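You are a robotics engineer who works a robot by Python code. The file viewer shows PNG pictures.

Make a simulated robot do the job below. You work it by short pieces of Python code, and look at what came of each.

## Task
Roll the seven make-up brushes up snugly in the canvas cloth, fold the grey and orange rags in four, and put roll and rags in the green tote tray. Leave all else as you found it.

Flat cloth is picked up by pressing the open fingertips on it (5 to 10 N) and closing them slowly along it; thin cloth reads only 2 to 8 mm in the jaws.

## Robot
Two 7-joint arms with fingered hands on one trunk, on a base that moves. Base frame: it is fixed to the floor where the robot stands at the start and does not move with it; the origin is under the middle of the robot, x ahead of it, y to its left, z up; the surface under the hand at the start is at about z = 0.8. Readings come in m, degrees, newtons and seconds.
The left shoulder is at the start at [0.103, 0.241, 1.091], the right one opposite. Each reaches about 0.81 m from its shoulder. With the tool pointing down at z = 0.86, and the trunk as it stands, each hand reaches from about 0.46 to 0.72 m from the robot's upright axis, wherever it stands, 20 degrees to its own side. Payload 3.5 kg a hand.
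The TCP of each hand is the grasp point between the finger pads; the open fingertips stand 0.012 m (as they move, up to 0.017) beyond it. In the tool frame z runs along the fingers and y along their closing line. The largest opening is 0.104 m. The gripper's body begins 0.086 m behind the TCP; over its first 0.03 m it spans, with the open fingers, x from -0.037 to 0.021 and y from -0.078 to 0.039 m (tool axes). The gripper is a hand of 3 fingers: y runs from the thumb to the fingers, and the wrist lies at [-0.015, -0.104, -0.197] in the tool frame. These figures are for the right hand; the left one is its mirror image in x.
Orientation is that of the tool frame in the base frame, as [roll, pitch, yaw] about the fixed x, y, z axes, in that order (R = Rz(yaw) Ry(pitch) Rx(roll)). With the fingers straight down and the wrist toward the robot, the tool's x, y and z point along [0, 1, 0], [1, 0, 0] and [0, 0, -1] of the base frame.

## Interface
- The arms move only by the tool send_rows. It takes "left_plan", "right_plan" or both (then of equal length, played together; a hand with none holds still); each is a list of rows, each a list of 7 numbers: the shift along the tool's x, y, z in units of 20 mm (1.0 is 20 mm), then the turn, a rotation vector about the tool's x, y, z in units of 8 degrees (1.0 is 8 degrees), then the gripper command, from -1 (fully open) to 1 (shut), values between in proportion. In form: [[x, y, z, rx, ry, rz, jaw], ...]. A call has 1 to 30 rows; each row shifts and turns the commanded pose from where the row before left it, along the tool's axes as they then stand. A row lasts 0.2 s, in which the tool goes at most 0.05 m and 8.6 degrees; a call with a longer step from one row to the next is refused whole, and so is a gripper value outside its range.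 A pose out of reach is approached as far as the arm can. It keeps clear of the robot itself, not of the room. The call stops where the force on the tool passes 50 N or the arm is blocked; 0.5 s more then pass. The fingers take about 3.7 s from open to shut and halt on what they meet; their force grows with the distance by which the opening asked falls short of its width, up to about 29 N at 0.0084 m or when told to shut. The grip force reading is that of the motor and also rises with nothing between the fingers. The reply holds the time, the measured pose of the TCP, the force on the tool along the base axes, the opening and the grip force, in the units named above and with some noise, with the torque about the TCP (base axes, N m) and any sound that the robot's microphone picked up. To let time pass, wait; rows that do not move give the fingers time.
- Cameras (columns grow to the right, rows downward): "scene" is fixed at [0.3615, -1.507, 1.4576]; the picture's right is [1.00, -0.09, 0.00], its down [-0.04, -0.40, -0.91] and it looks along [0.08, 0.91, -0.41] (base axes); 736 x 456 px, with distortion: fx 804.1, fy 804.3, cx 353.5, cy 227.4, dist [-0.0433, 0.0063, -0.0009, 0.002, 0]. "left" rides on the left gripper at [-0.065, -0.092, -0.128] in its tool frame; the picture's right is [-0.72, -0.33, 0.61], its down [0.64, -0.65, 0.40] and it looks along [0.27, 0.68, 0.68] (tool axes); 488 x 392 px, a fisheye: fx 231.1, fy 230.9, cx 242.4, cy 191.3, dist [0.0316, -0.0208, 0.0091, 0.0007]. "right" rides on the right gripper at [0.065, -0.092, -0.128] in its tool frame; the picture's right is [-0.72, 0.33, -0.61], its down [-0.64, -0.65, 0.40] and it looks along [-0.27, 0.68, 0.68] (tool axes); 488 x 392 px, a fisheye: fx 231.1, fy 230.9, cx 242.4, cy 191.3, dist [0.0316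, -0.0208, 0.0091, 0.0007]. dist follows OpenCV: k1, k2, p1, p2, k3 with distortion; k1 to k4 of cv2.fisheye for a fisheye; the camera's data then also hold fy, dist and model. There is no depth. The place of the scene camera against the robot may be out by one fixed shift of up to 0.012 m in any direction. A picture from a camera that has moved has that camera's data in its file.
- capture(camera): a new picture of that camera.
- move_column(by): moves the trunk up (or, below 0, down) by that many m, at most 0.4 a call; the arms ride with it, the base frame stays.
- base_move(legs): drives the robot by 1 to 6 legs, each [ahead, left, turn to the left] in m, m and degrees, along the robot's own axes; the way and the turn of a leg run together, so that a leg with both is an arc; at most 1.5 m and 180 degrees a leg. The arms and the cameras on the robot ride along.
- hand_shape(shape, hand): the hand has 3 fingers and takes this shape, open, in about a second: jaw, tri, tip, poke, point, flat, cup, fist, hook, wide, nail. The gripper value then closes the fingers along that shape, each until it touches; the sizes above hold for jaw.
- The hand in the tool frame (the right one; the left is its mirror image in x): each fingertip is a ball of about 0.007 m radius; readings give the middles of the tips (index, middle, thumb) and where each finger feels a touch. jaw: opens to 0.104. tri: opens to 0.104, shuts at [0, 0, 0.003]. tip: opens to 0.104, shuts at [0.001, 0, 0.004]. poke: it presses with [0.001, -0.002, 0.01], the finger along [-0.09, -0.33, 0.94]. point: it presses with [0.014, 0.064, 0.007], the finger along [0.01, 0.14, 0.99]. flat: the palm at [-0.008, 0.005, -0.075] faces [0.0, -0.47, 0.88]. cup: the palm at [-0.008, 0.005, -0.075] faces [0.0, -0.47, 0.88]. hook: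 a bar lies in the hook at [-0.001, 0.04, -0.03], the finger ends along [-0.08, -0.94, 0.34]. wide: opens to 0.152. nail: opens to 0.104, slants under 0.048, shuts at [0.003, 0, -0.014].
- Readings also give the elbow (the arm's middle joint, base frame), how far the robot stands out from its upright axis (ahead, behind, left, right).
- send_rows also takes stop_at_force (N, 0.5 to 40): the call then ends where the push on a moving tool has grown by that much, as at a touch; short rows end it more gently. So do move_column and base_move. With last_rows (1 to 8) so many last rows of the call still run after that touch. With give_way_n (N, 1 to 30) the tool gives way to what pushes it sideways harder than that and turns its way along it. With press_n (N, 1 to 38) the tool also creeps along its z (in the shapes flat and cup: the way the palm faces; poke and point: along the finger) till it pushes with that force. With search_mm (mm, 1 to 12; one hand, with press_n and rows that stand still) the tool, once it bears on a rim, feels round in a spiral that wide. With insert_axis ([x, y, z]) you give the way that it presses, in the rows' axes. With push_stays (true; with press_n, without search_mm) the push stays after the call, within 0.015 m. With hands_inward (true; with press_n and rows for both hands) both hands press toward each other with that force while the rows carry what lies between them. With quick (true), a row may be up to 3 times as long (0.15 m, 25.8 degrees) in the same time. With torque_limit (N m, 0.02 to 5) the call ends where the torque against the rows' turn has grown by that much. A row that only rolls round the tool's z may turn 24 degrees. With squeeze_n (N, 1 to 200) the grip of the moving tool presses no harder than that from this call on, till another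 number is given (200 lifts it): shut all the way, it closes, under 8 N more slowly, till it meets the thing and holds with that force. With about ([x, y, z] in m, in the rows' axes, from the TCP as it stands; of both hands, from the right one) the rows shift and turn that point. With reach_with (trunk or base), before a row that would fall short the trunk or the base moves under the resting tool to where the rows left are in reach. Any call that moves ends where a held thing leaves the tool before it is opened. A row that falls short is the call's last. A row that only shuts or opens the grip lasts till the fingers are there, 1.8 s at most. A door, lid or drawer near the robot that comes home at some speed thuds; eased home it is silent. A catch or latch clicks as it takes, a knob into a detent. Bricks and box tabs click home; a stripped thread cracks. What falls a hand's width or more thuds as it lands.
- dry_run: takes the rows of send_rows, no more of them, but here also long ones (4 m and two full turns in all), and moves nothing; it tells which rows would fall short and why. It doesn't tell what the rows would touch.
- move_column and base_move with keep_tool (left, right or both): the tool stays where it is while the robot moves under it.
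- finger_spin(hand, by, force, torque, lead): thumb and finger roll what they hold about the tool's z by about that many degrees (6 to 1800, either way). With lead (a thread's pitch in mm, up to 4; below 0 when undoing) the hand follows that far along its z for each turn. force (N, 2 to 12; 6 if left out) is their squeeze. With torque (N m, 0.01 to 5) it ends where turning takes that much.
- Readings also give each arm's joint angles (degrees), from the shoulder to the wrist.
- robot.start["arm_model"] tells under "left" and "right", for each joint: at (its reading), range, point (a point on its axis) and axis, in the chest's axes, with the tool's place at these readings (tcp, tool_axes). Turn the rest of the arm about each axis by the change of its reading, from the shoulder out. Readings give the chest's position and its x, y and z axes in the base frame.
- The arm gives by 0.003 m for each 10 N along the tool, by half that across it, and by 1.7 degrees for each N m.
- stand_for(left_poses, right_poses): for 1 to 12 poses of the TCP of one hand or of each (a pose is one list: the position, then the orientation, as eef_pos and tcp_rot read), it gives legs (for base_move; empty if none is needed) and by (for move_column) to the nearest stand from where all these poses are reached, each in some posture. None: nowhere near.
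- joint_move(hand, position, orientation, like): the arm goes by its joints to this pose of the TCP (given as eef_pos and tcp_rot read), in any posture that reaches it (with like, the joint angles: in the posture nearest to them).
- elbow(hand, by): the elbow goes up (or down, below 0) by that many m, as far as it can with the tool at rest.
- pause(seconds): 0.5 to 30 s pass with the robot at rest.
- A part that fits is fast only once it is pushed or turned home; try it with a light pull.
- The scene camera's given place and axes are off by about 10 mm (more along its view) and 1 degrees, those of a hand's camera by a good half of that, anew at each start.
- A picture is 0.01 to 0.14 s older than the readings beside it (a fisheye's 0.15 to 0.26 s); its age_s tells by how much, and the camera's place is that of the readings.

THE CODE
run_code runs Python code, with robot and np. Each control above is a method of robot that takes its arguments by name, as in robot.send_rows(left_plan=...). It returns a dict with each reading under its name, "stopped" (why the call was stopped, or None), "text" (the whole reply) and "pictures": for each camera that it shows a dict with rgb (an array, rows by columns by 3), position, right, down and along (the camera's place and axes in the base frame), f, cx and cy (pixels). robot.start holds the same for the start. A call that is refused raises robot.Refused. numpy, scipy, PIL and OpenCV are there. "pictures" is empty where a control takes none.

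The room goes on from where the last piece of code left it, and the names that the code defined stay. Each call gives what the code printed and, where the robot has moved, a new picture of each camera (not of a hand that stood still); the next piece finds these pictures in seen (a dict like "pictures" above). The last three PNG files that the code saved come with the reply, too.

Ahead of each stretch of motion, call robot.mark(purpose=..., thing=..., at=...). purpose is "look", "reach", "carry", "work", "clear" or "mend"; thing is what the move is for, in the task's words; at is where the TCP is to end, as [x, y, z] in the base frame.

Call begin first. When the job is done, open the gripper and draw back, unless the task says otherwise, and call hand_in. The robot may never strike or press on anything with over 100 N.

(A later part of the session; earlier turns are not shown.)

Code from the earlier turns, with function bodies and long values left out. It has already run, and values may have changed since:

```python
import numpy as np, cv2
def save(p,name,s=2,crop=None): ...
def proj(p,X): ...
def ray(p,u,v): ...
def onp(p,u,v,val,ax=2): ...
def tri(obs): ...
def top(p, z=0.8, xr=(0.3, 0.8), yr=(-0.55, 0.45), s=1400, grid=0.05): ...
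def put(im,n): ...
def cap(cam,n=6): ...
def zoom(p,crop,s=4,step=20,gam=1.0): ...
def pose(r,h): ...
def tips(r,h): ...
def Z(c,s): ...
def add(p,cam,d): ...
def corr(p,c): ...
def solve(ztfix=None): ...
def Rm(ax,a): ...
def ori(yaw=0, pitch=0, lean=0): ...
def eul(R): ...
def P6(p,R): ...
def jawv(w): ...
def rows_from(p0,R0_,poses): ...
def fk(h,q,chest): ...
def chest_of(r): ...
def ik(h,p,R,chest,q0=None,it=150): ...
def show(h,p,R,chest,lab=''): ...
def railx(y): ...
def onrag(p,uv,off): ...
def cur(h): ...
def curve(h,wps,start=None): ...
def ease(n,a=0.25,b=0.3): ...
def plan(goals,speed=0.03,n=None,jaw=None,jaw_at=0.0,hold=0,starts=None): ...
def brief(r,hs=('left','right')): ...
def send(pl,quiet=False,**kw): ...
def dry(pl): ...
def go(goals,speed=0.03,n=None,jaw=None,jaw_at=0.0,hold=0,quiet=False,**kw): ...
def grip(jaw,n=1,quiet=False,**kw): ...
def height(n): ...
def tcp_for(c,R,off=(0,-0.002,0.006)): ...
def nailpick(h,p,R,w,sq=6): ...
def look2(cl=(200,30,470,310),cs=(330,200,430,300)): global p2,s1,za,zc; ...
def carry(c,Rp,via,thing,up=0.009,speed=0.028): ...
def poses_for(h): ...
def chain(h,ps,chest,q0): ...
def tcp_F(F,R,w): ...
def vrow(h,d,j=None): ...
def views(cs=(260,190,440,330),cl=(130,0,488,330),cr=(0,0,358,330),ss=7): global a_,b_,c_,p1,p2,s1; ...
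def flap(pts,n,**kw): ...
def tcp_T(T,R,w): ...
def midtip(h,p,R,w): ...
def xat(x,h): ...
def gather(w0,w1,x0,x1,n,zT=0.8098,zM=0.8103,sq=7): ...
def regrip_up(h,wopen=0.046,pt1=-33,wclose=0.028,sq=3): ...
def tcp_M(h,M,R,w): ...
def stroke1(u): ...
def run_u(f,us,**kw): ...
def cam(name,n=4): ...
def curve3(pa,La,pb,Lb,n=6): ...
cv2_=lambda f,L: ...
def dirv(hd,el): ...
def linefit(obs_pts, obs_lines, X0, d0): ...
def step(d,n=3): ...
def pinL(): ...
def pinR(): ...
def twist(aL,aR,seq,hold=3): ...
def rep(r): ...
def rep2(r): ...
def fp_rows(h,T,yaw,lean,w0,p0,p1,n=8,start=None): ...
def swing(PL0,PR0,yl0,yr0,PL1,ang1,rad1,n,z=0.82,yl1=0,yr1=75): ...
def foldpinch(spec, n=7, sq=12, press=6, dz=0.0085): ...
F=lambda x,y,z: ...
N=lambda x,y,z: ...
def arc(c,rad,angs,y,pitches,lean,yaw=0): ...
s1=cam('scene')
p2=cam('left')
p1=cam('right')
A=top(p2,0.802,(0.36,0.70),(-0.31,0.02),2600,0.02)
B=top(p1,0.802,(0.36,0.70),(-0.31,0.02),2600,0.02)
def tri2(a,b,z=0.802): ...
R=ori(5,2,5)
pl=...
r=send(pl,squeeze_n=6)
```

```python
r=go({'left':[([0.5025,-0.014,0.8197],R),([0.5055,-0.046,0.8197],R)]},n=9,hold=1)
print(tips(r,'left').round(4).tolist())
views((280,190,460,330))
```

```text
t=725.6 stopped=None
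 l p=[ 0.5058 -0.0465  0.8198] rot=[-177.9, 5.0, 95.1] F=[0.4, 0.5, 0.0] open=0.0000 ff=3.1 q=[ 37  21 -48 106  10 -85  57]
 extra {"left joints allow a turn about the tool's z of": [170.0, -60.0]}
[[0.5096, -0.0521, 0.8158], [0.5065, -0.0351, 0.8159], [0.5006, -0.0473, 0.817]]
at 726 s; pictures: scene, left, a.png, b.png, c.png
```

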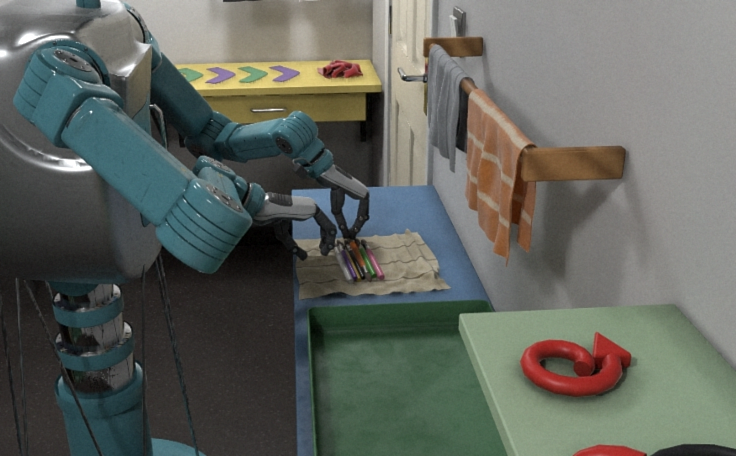

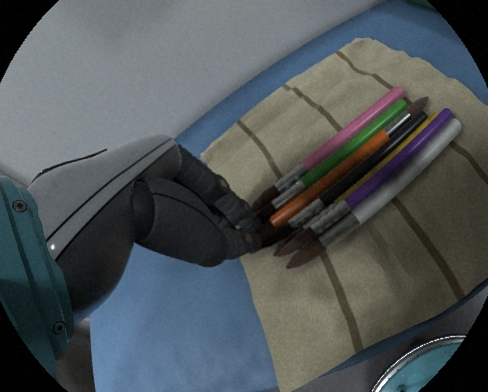

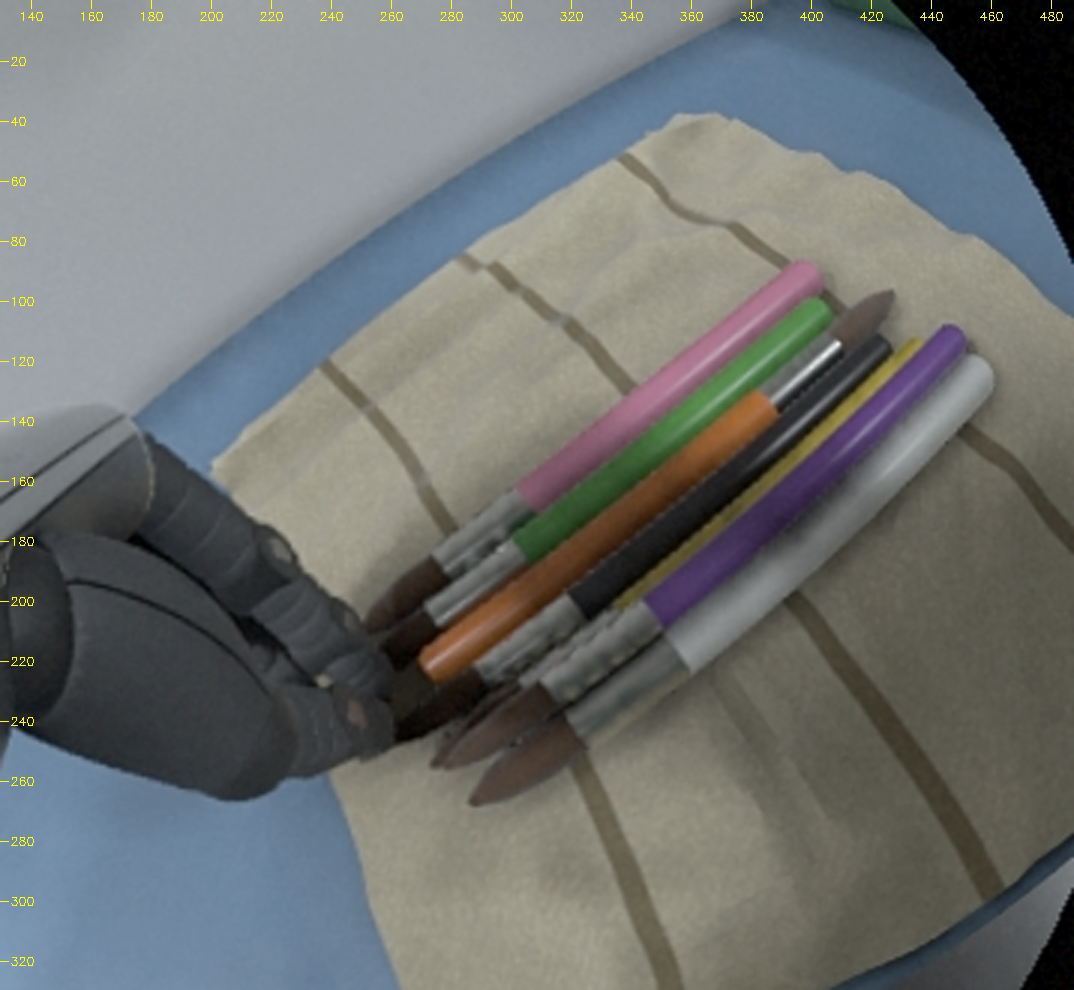

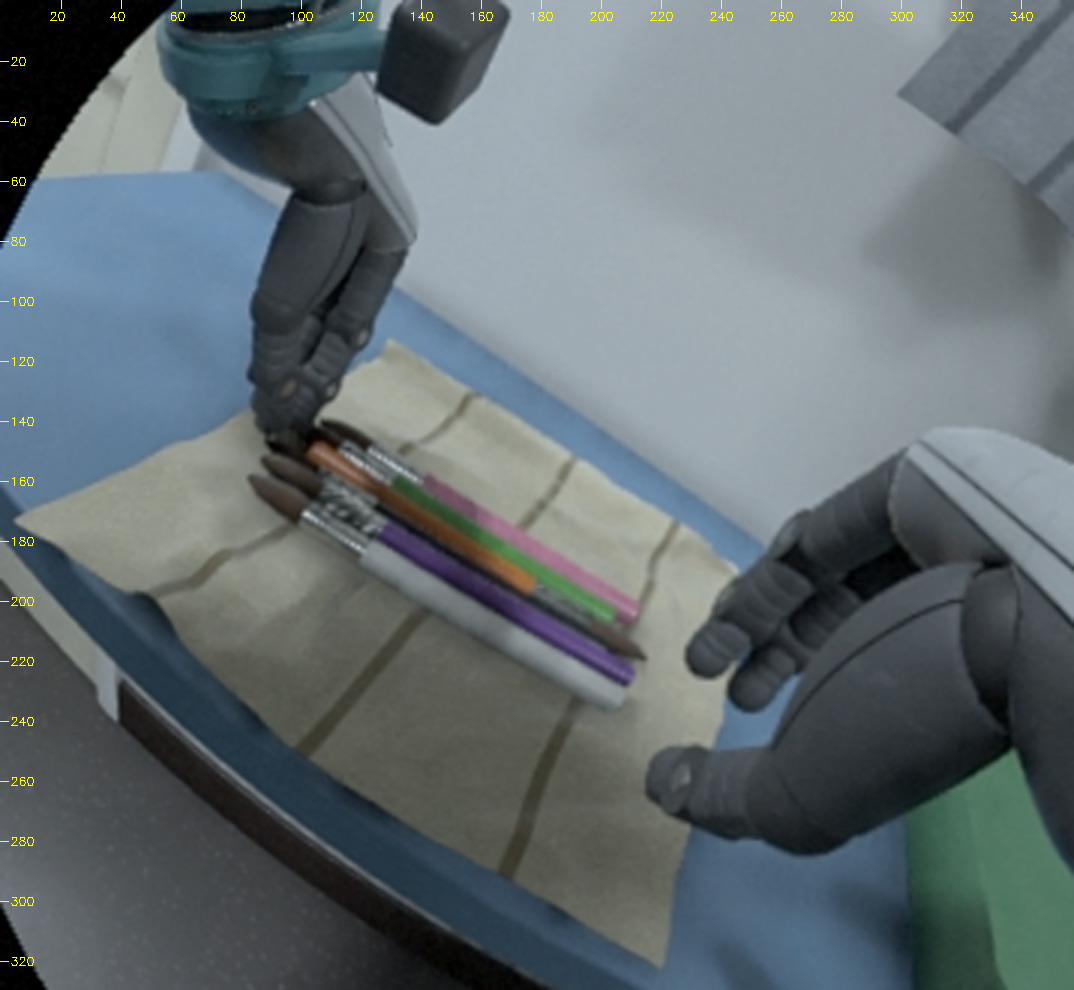

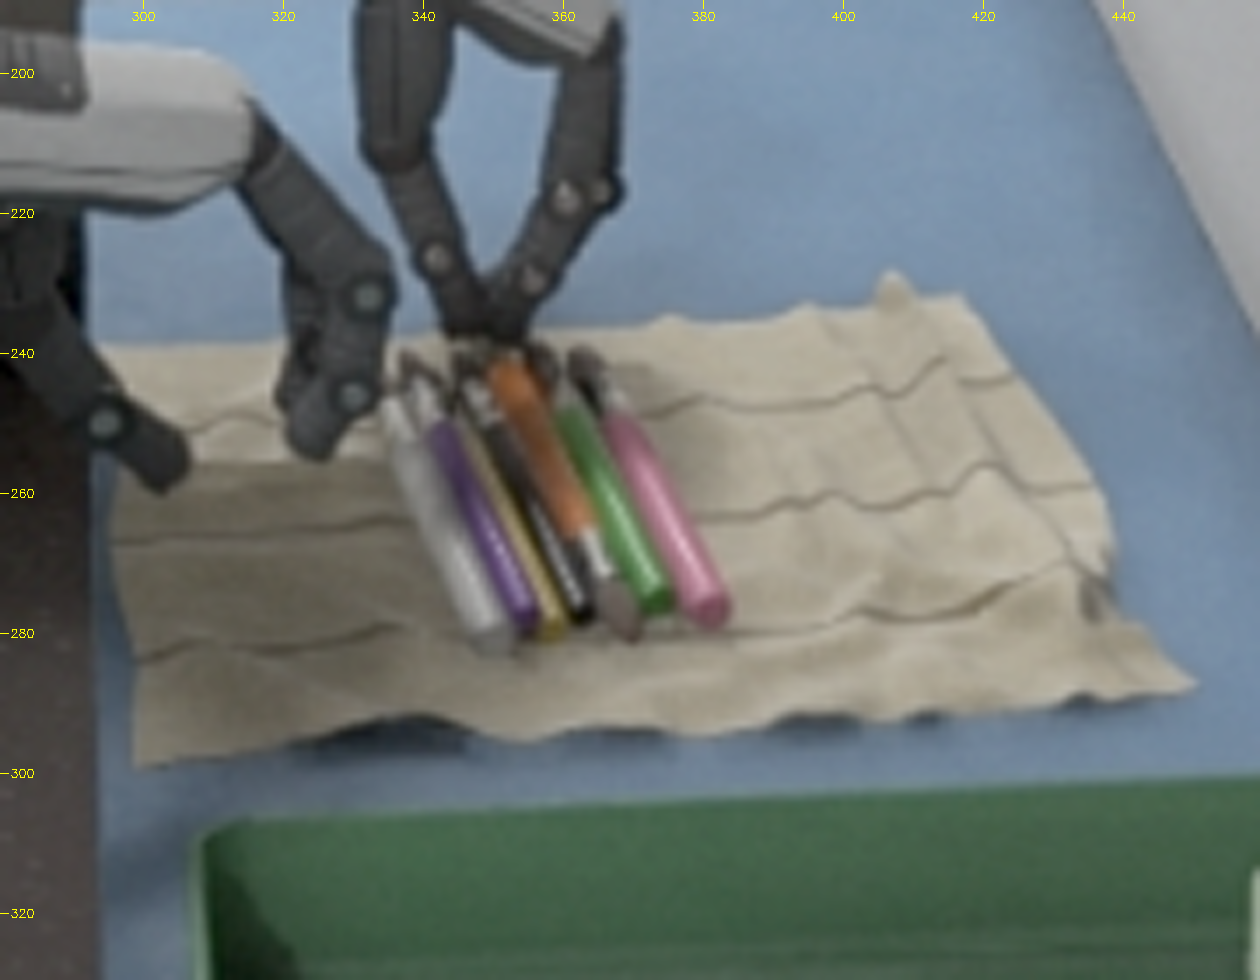

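```python
robot.mark(purpose='reach',thing='near edge of the canvas cloth',at=[0.392,-0.055,0.80])
w=0.030
RL=ori(0,-40,4);RR=ori(0,-40,-4)
FL=np.array([0.4125,-0.056,0.822]);FR=np.array([0.4155,-0.243,0.822])
pl=plan({'left':[([0.504,-0.033,0.828],R),([0.46,-0.04,0.858],ori(2,-15,6)),(tcp_F(FL+[0,0,0.018],RL,w),RL),(tcp_F(FL,RL,w),RL)],
         'right':[(tcp_F(FR+[0,0,0.025],RR,w),RR),(tcp_F(FR,RR,w),RR)]},speed=0.025,jaw={'left':jawv(w),'right':jawv(w)},jaw_at=0.3,hold=1)
print(dry(pl))
r=send(pl)
for h in ('left','right'): print(tips(r,h).round(4).tolist())
views((240,190,420,330))
```

```text
13 rows: every row is in reach
left fingertips at the last pose, as now bent (base frame): [[0.399, -0.062, 0.81], [0.397, -0.045, 0.809], [0.392, -0.056, 0.805]]
right fingertips at the last pose, as now bent (base frame): [[0.413, -0.237, 0.819], [0.414, -0.254, 0.818], [0.384, -0.243, 0.795]]
every row is in reach
left fingertips at the last pose, as now bent (base frame): [[0.399, -0.062, 0.81], [0.397, -0.045, 0.809], [0.392, -0.056, 0.805]]
right fingertips at the last pose, as now bent (base frame): [[0.413, -0.237, 0.819], [0.414, -0.254, 0.818], [0.384, -0.243, 0.795]]
t=728.6 stopped=None
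 l p=[ 0.3932 -0.0553  0.8103] rot=[139.8, 3.1, 87.6] F=[1.3, 2.3, 2.3] open=0.0281 ff=0.2 q=[  9  31 -68 118 -64 -68  89]
 r p=[ 0.3966 -0.2433  0.8099] rot=[139.6, -2.9, 92.6] F=[1.6, -0.1, 3.2] open=0.0303 ff=0.0 q=[  48   34 -113  119  -48  -96  110]
 extra {"left joints allow a turn about the tool's z of": [310.0, -70.0], "right joints allow a turn about the tool's z of": [110.0, -300.0]}
[[0.4127, -0.0625, 0.8216], [0.4127, -0.0442, 0.8209], [0.3772, -0.0557, 0.7941]]
[[0.4153, -0.2368, 0.8217], [0.4162, -0.2537, 0.8201], [0.3809, -0.2433, 0.7927]]
at 729 s; pictures: scene, right, left, a.png, b.png, c.png
```

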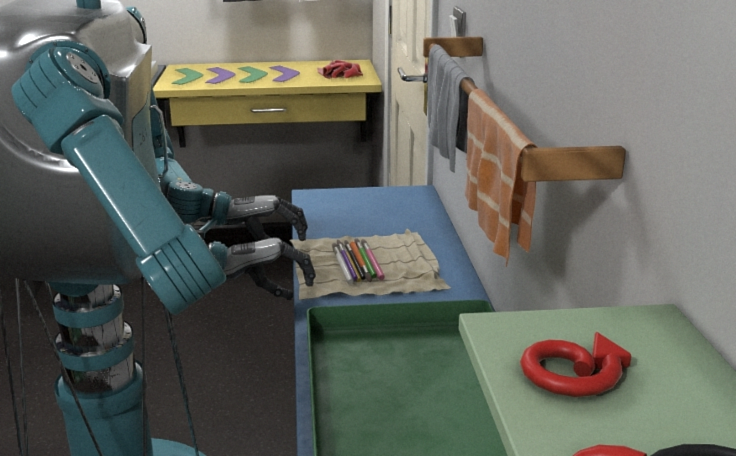

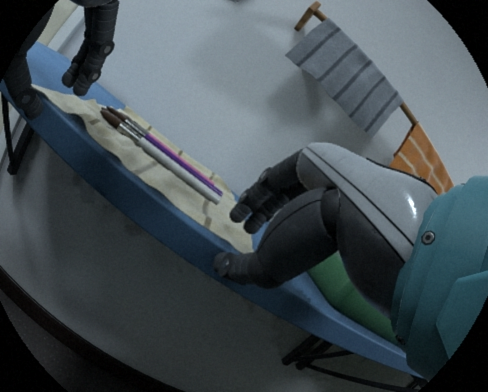

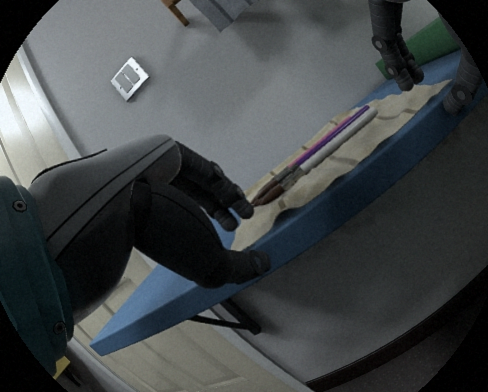

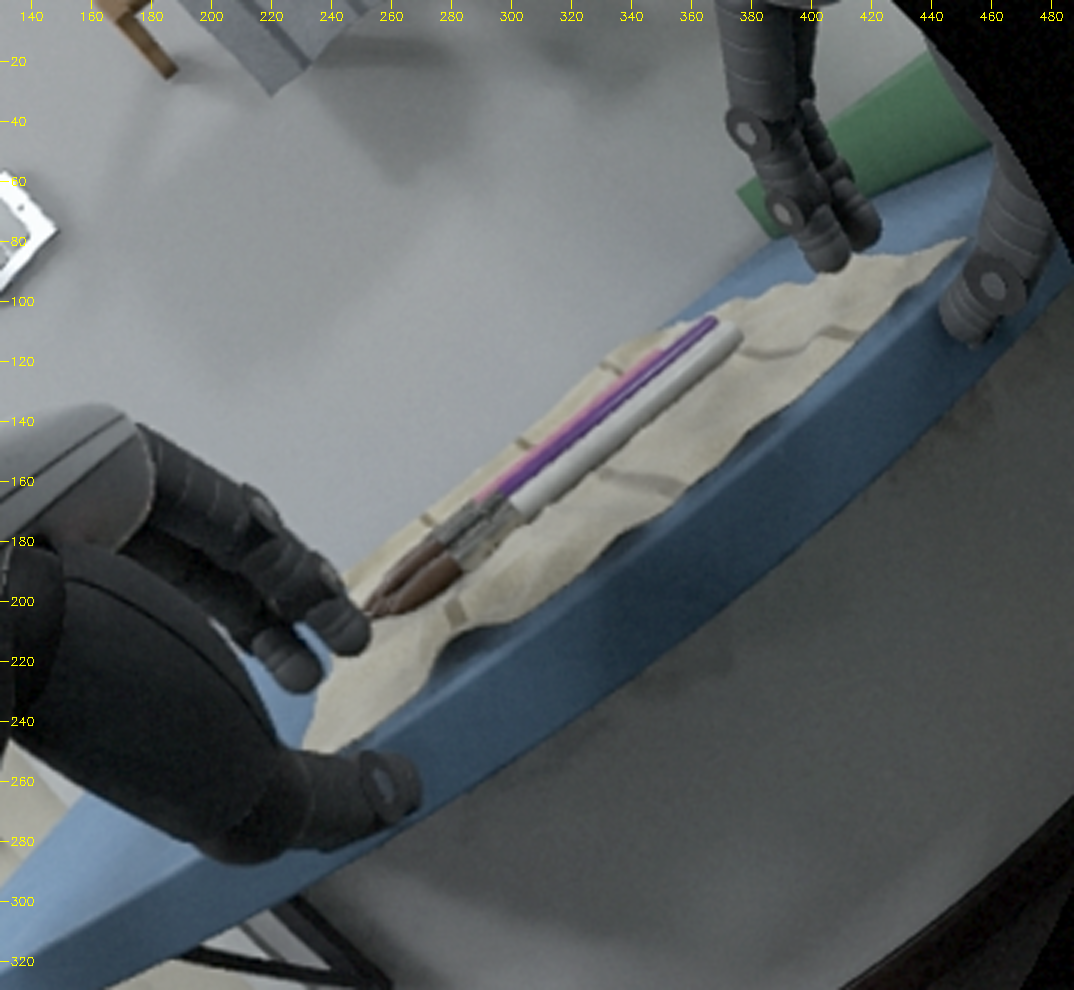

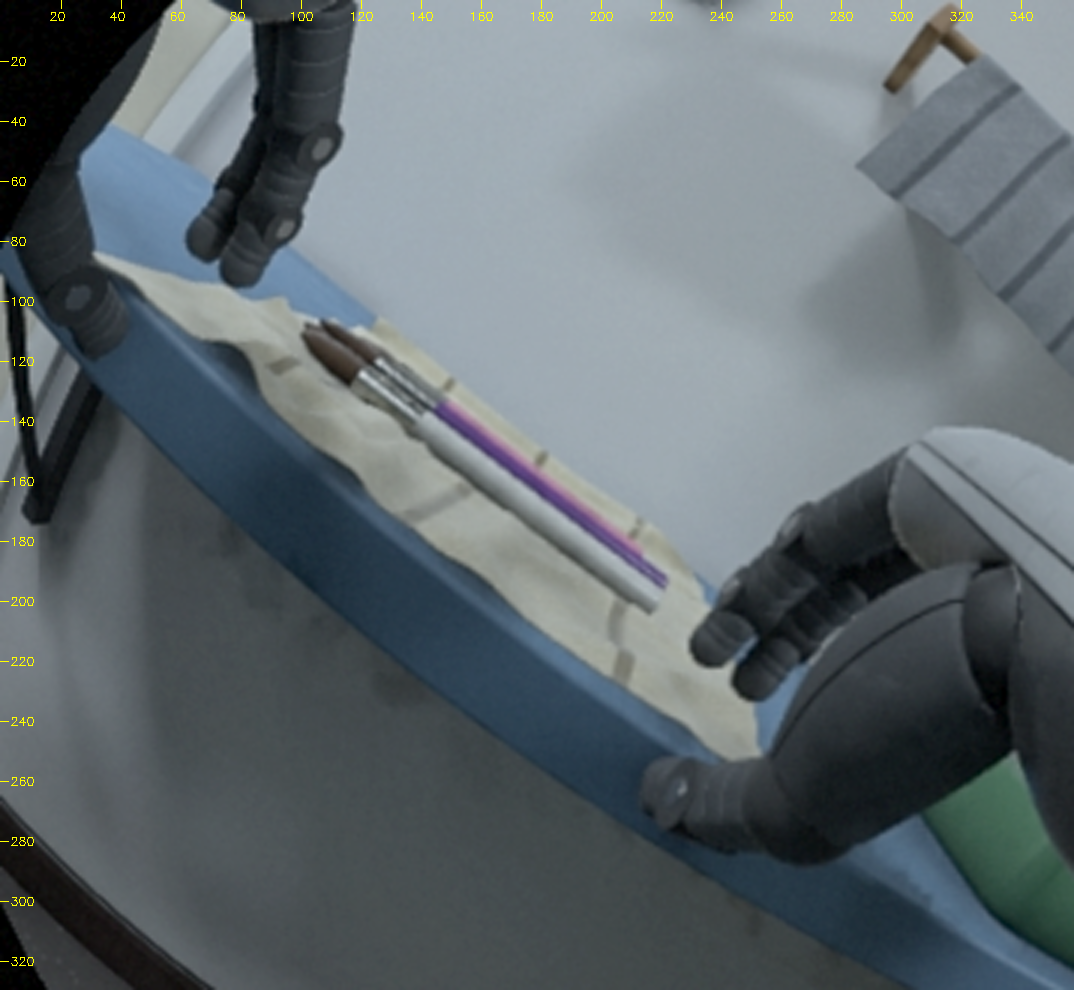

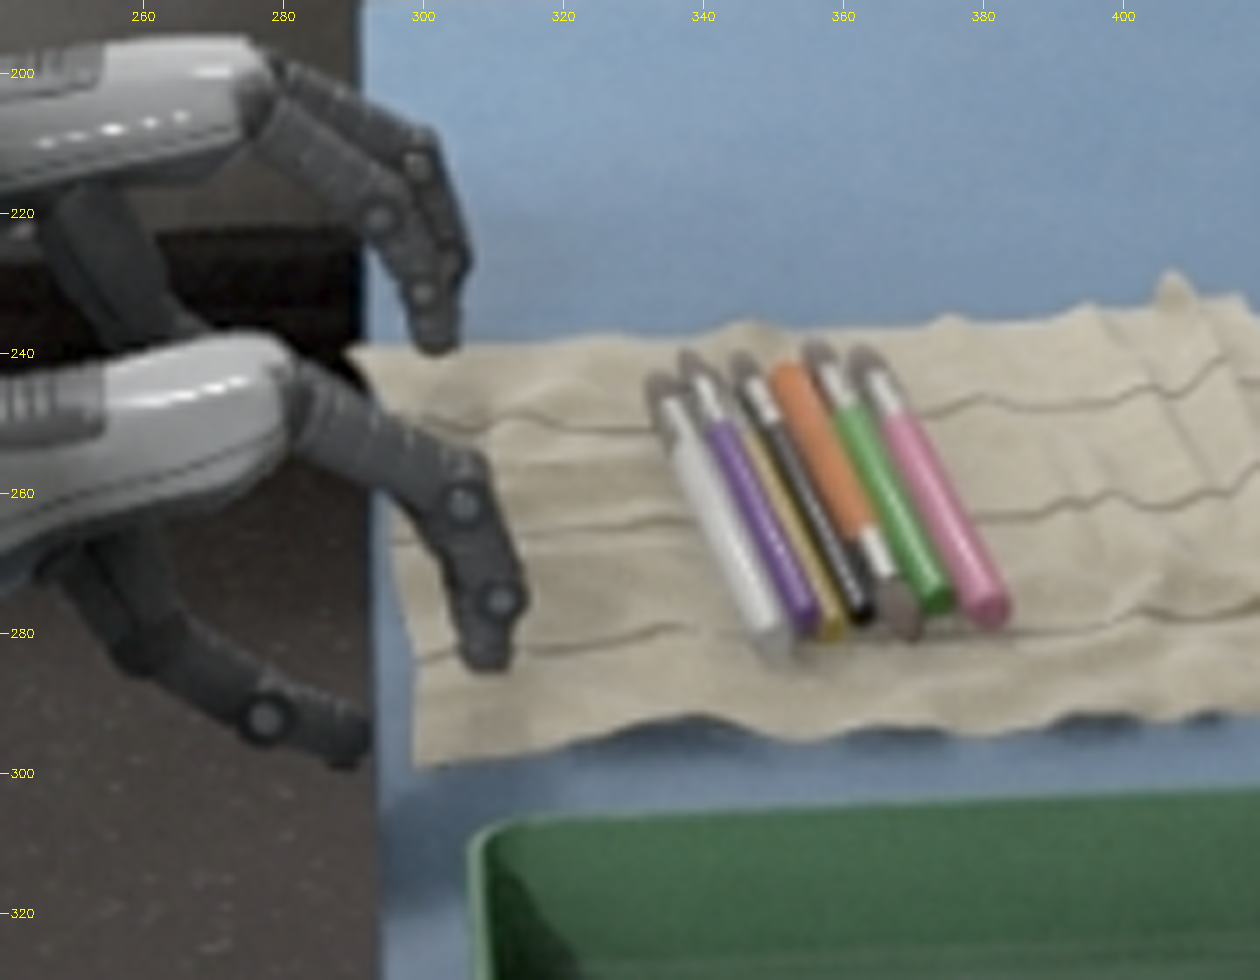

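```python
FL=np.array([0.4120,-0.056,0.8082]);FR=np.array([0.4148,-0.243,0.8085])
r=go({'left':[(tcp_F(FL,RL,w),RL)],'right':[(tcp_F(FR,RR,w),RR)]},n=4,hold=2)
for h in ('left','right'): print(tips(r,h).round(4).tolist())
if not r['stopped']:
    FL[0]=0.3995;FR[0]=0.3945
    r=go({'left':[(tcp_F(FL,RL,w),RL)],'right':[(tcp_F(FR,RR,w),RR)]},n=6,hold=2)
    for h in ('left','right'): print(tips(r,h).round(4).tolist())
views((240,190,420,330))
```

```text
t=729.9 stopped=None
 l p=[ 0.3931 -0.0559  0.797 ] rot=[139.8, 3.1, 87.6] F=[1.3, 2.7, 2.5] open=0.0285 ff=0.1 q=[  8  30 -68 115 -66 -67  91]
 r p=[ 0.396  -0.2436  0.7976] rot=[139.6, -2.9, 92.6] F=[0.8, 0.1, 3.8] open=0.0303 ff=0.0 q=[  47   34 -113  117  -49  -96  112]
 extra {'left_mean force': [1.34, 2.57, 2.28], 'right_mean force': [1.08, 0.15, 3.8], "left joints allow a turn about the tool's z of": [310.0, -70.0], "right joints allow a turn about the tool's z of": [120.0, -300.0]}
[[0.4126, -0.0631, 0.8083], [0.4126, -0.0448, 0.8076], [0.3771, -0.0563, 0.7808]]
[[0.4147, -0.2371, 0.8094], [0.4156, -0.254, 0.8078], [0.3803, -0.2436, 0.7804]]
t=731.9 stopped=None
 l p=[ 0.3801 -0.0557  0.7972] rot=[139.8, 3.1, 87.2] F=[1.2, 2.0, 2.0] open=0.0285 ff=0.1 q=[  8  32 -70 116 -67 -68  92]
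 r p=[ 0.3749 -0.2432  0.797 ] rot=[140.1, -3.4, 92.5] F=[1.7, -0.4, 3.5] open=0.0303 ff=0.2 q=[  46   34 -115  118  -51  -98  112]
 extra {'left_mean force': [1.35, 2.14, 2.11], 'right_mean force': [0.56, -0.59, 3.58], "left joints allow a turn about the tool's z of": [300.0, -70.0], "right joints allow a turn about the tool's z of": [120.0, -300.0]}
[[0.3996, -0.0631, 0.8085], [0.3997, -0.0448, 0.8078], [0.3641, -0.056, 0.781]]
[[0.3937, -0.2369, 0.8087], [0.3964, -0.2532, 0.8076], [0.359, -0.2431, 0.78]]
at 732 s; pictures: scene, right, left, a.png, b.png, c.png
```

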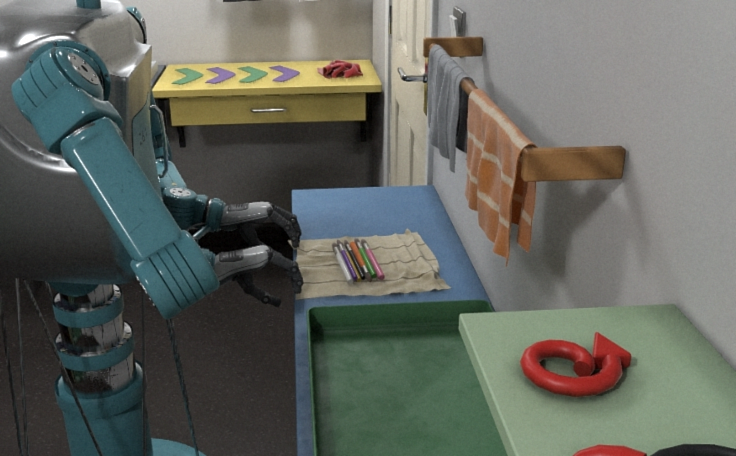

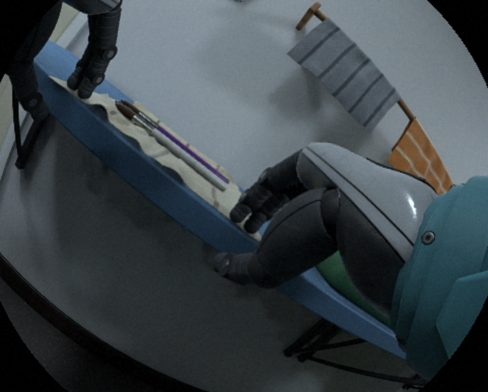

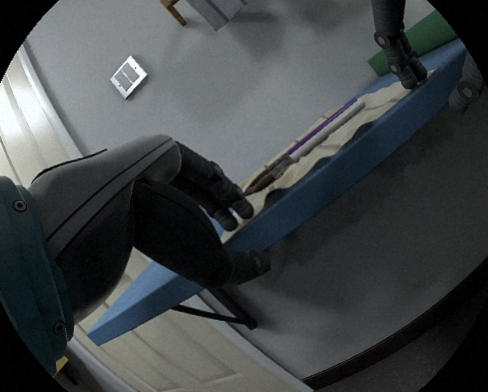

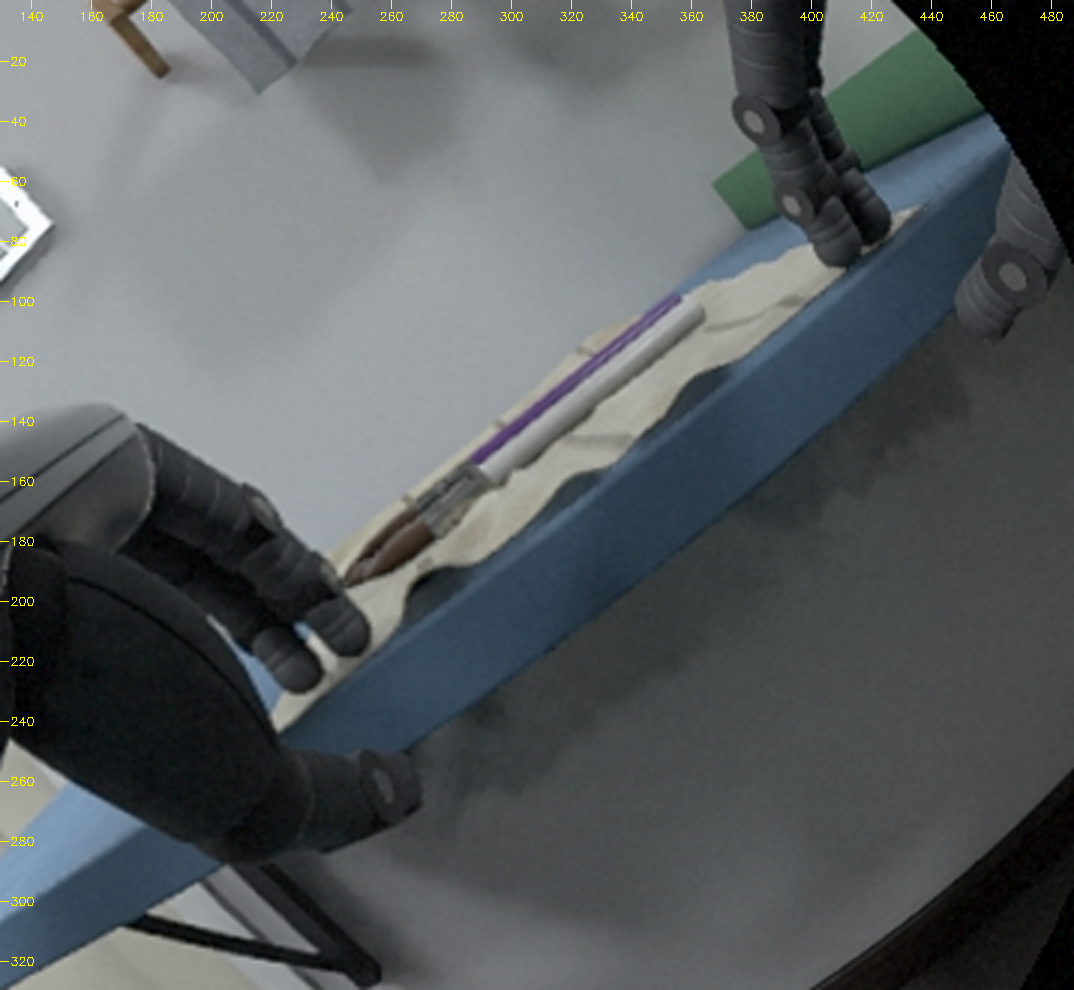

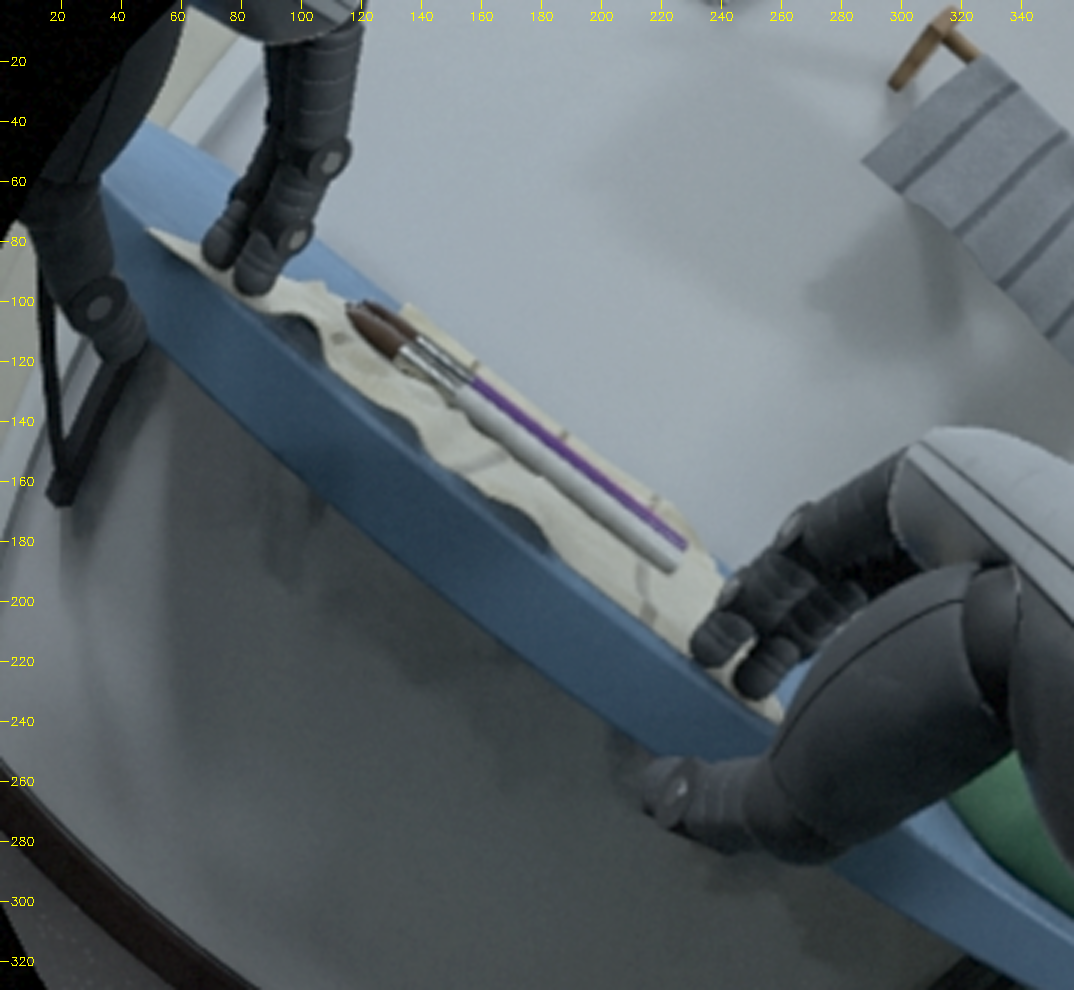

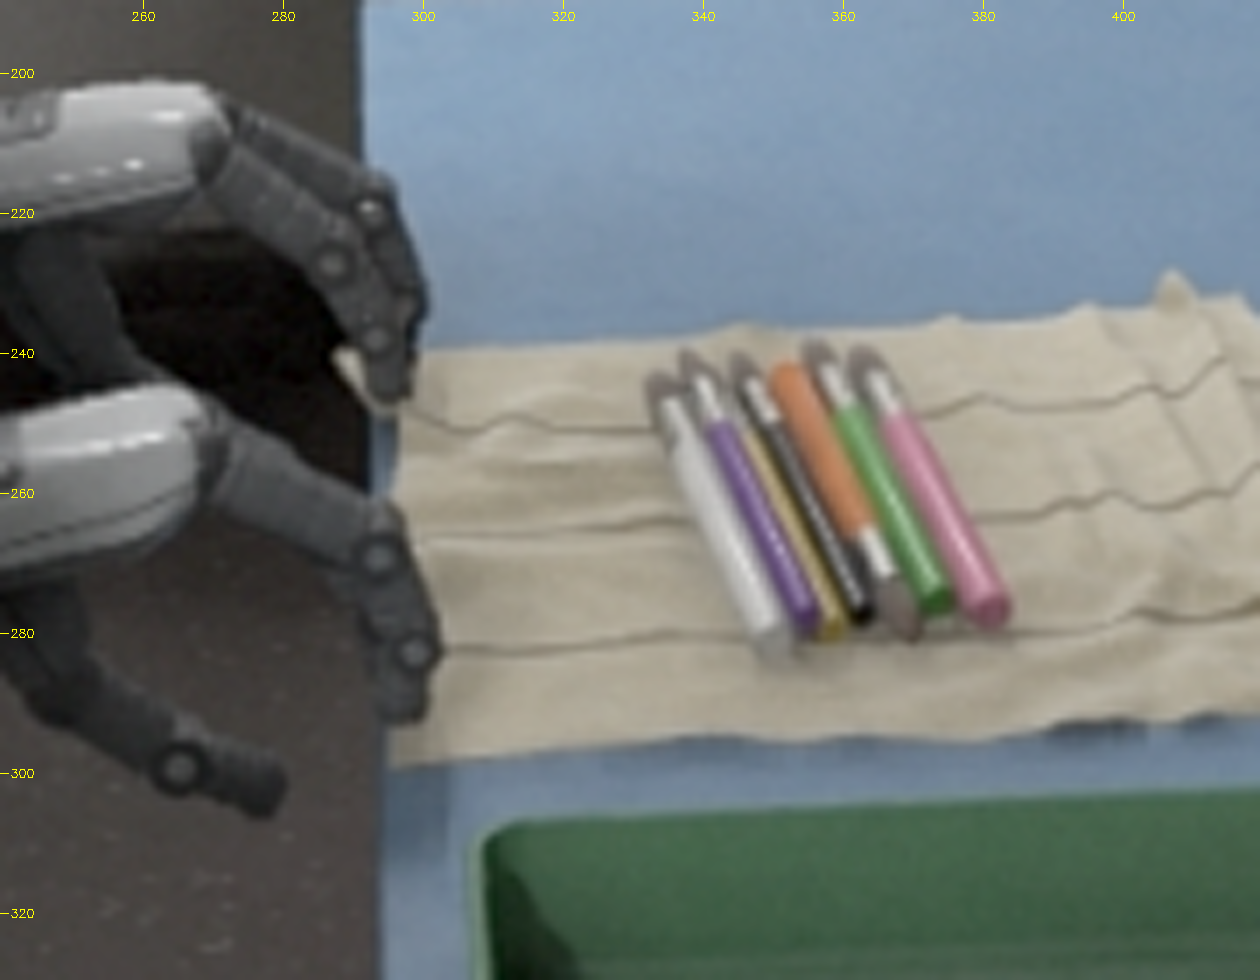

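```python
robot.mark(purpose='mend',thing='near edge of the canvas cloth',at=[0.38,-0.055,0.795])
F0={h:np.array(r[h+'_force']) for h in ('left','right')}
FL=np.array([0.4105,-0.056,0.8048]);FR=np.array([0.4105,-0.243,0.8055])
r=go({'left':[(tcp_F([0.401,-0.056,0.814],RL,w),RL),(tcp_F([0.4105,-0.056,0.814],RL,w),RL),(tcp_F(FL,RL,w),RL)],
      'right':[(tcp_F([0.396,-0.243,0.814],RR,w),RR),(tcp_F([0.4105,-0.243,0.814],RR,w),RR),(tcp_F(FR,RR,w),RR)]},n=7,hold=2)
for h in ('left','right'): print(tips(r,h).round(4).tolist())
```

```text
t=734.2 stopped=None
 l p=[ 0.3911 -0.0556  0.796 ] rot=[139.8, 3.1, 87.1] F=[0.3, 2.6, 8.2] open=0.0307 ff=0.0 q=[  9  31 -69 115 -66 -67  92]
 r p=[ 0.3914 -0.2435  0.7962] rot=[139.8, -2.9, 92.4] F=[-1.2, -0.2, 7.6] open=0.0311 ff=0.1 q=[  47   34 -114  117  -49  -96  112]
 extra {'left_mean force': [0.07, 2.78, 8.07], 'left_touch': [None, [0.0153, 0.0224, 0.0124], None], 'right_mean force': [-1.2, 0.01, 7.5], 'right_touch': [None, [-0.0152, 0.0208, 0.012], None], "left joints allow a turn about the tool's z of": [310.0, -70.0], "right joints allow a turn about the tool's z of": [120.0, -300.0]}
[[0.4102, -0.062, 0.8072], [0.4117, -0.0449, 0.8076], [0.3751, -0.0559, 0.7798]]
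[[0.4101, -0.2371, 0.808], [0.4128, -0.2535, 0.807], [0.3756, -0.2435, 0.7791]]
at 734 s; pictures: scene, right, left
```

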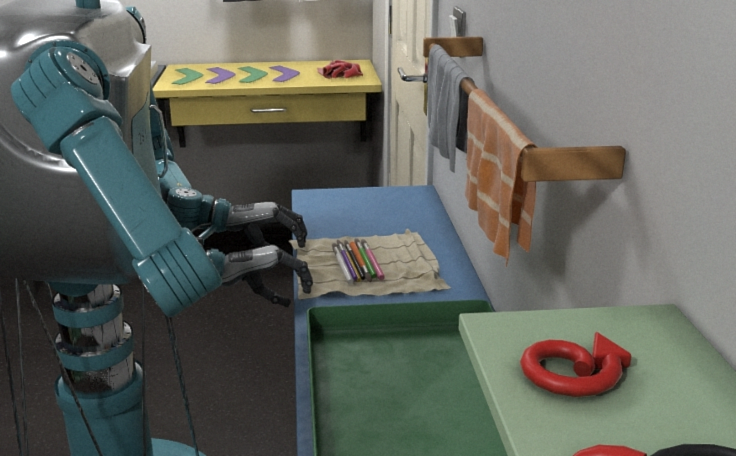

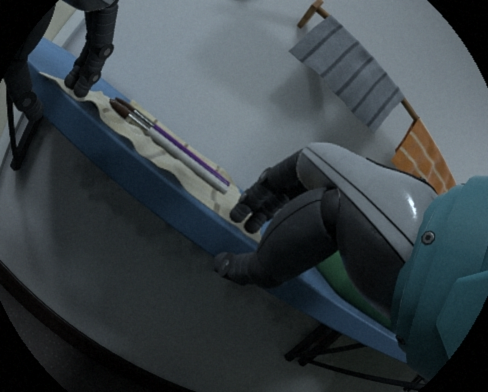

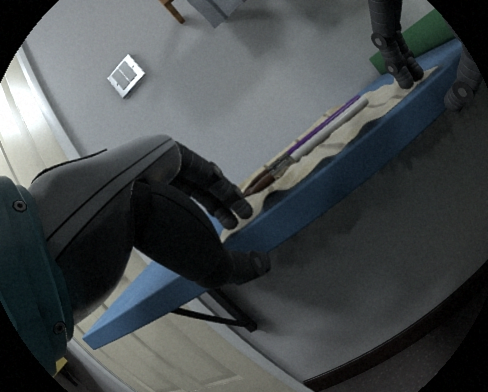

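```python
FL=np.array([0.3975,-0.056,0.8052]);FR=np.array([0.3925,-0.243,0.8055])
r=go({'left':[(tcp_F(FL,RL,w),RL)],'right':[(tcp_F(FR,RR,w),RR)]},n=6,hold=2)
for h in ('left','right'): print(tips(r,h).round(4).tolist())
views((240,190,420,330))
```

```text
t=736.5 stopped=None
 l p=[ 0.3807 -0.0556  0.796 ] rot=[139.4, 2.9, 87.7] F=[4.0, 3.0, 10.3] open=0.0311 ff=0.0 q=[  7  31 -70 115 -68 -69  92]
 r p=[ 0.3747 -0.2425  0.7958] rot=[139.5, -3.0, 92.6] F=[3.6, -0.8, 10.5] open=0.0314 ff=0.0 q=[  46   33 -116  118  -51  -99  112]
 extra {'left_mean force': [3.86, 2.25, 9.76], 'left_touch': [None, [0.0152, 0.0211, 0.012], None], 'right_mean force': [3.42, 0.08, 10.1], 'right_touch': [None, [-0.0162, 0.0216, 0.0122], None], "left joints allow a turn about the tool's z of": [300.0, -70.0], "right joints allow a turn about the tool's z of": [120.0, -300.0]}
[[0.3998, -0.0618, 0.8073], [0.4014, -0.0447, 0.8081], [0.3648, -0.056, 0.7797]]
[[0.3934, -0.2361, 0.8077], [0.3961, -0.2524, 0.8067], [0.359, -0.2425, 0.7786]]
at 737 s; pictures: scene, right, left, a.png, b.png, c.png
```

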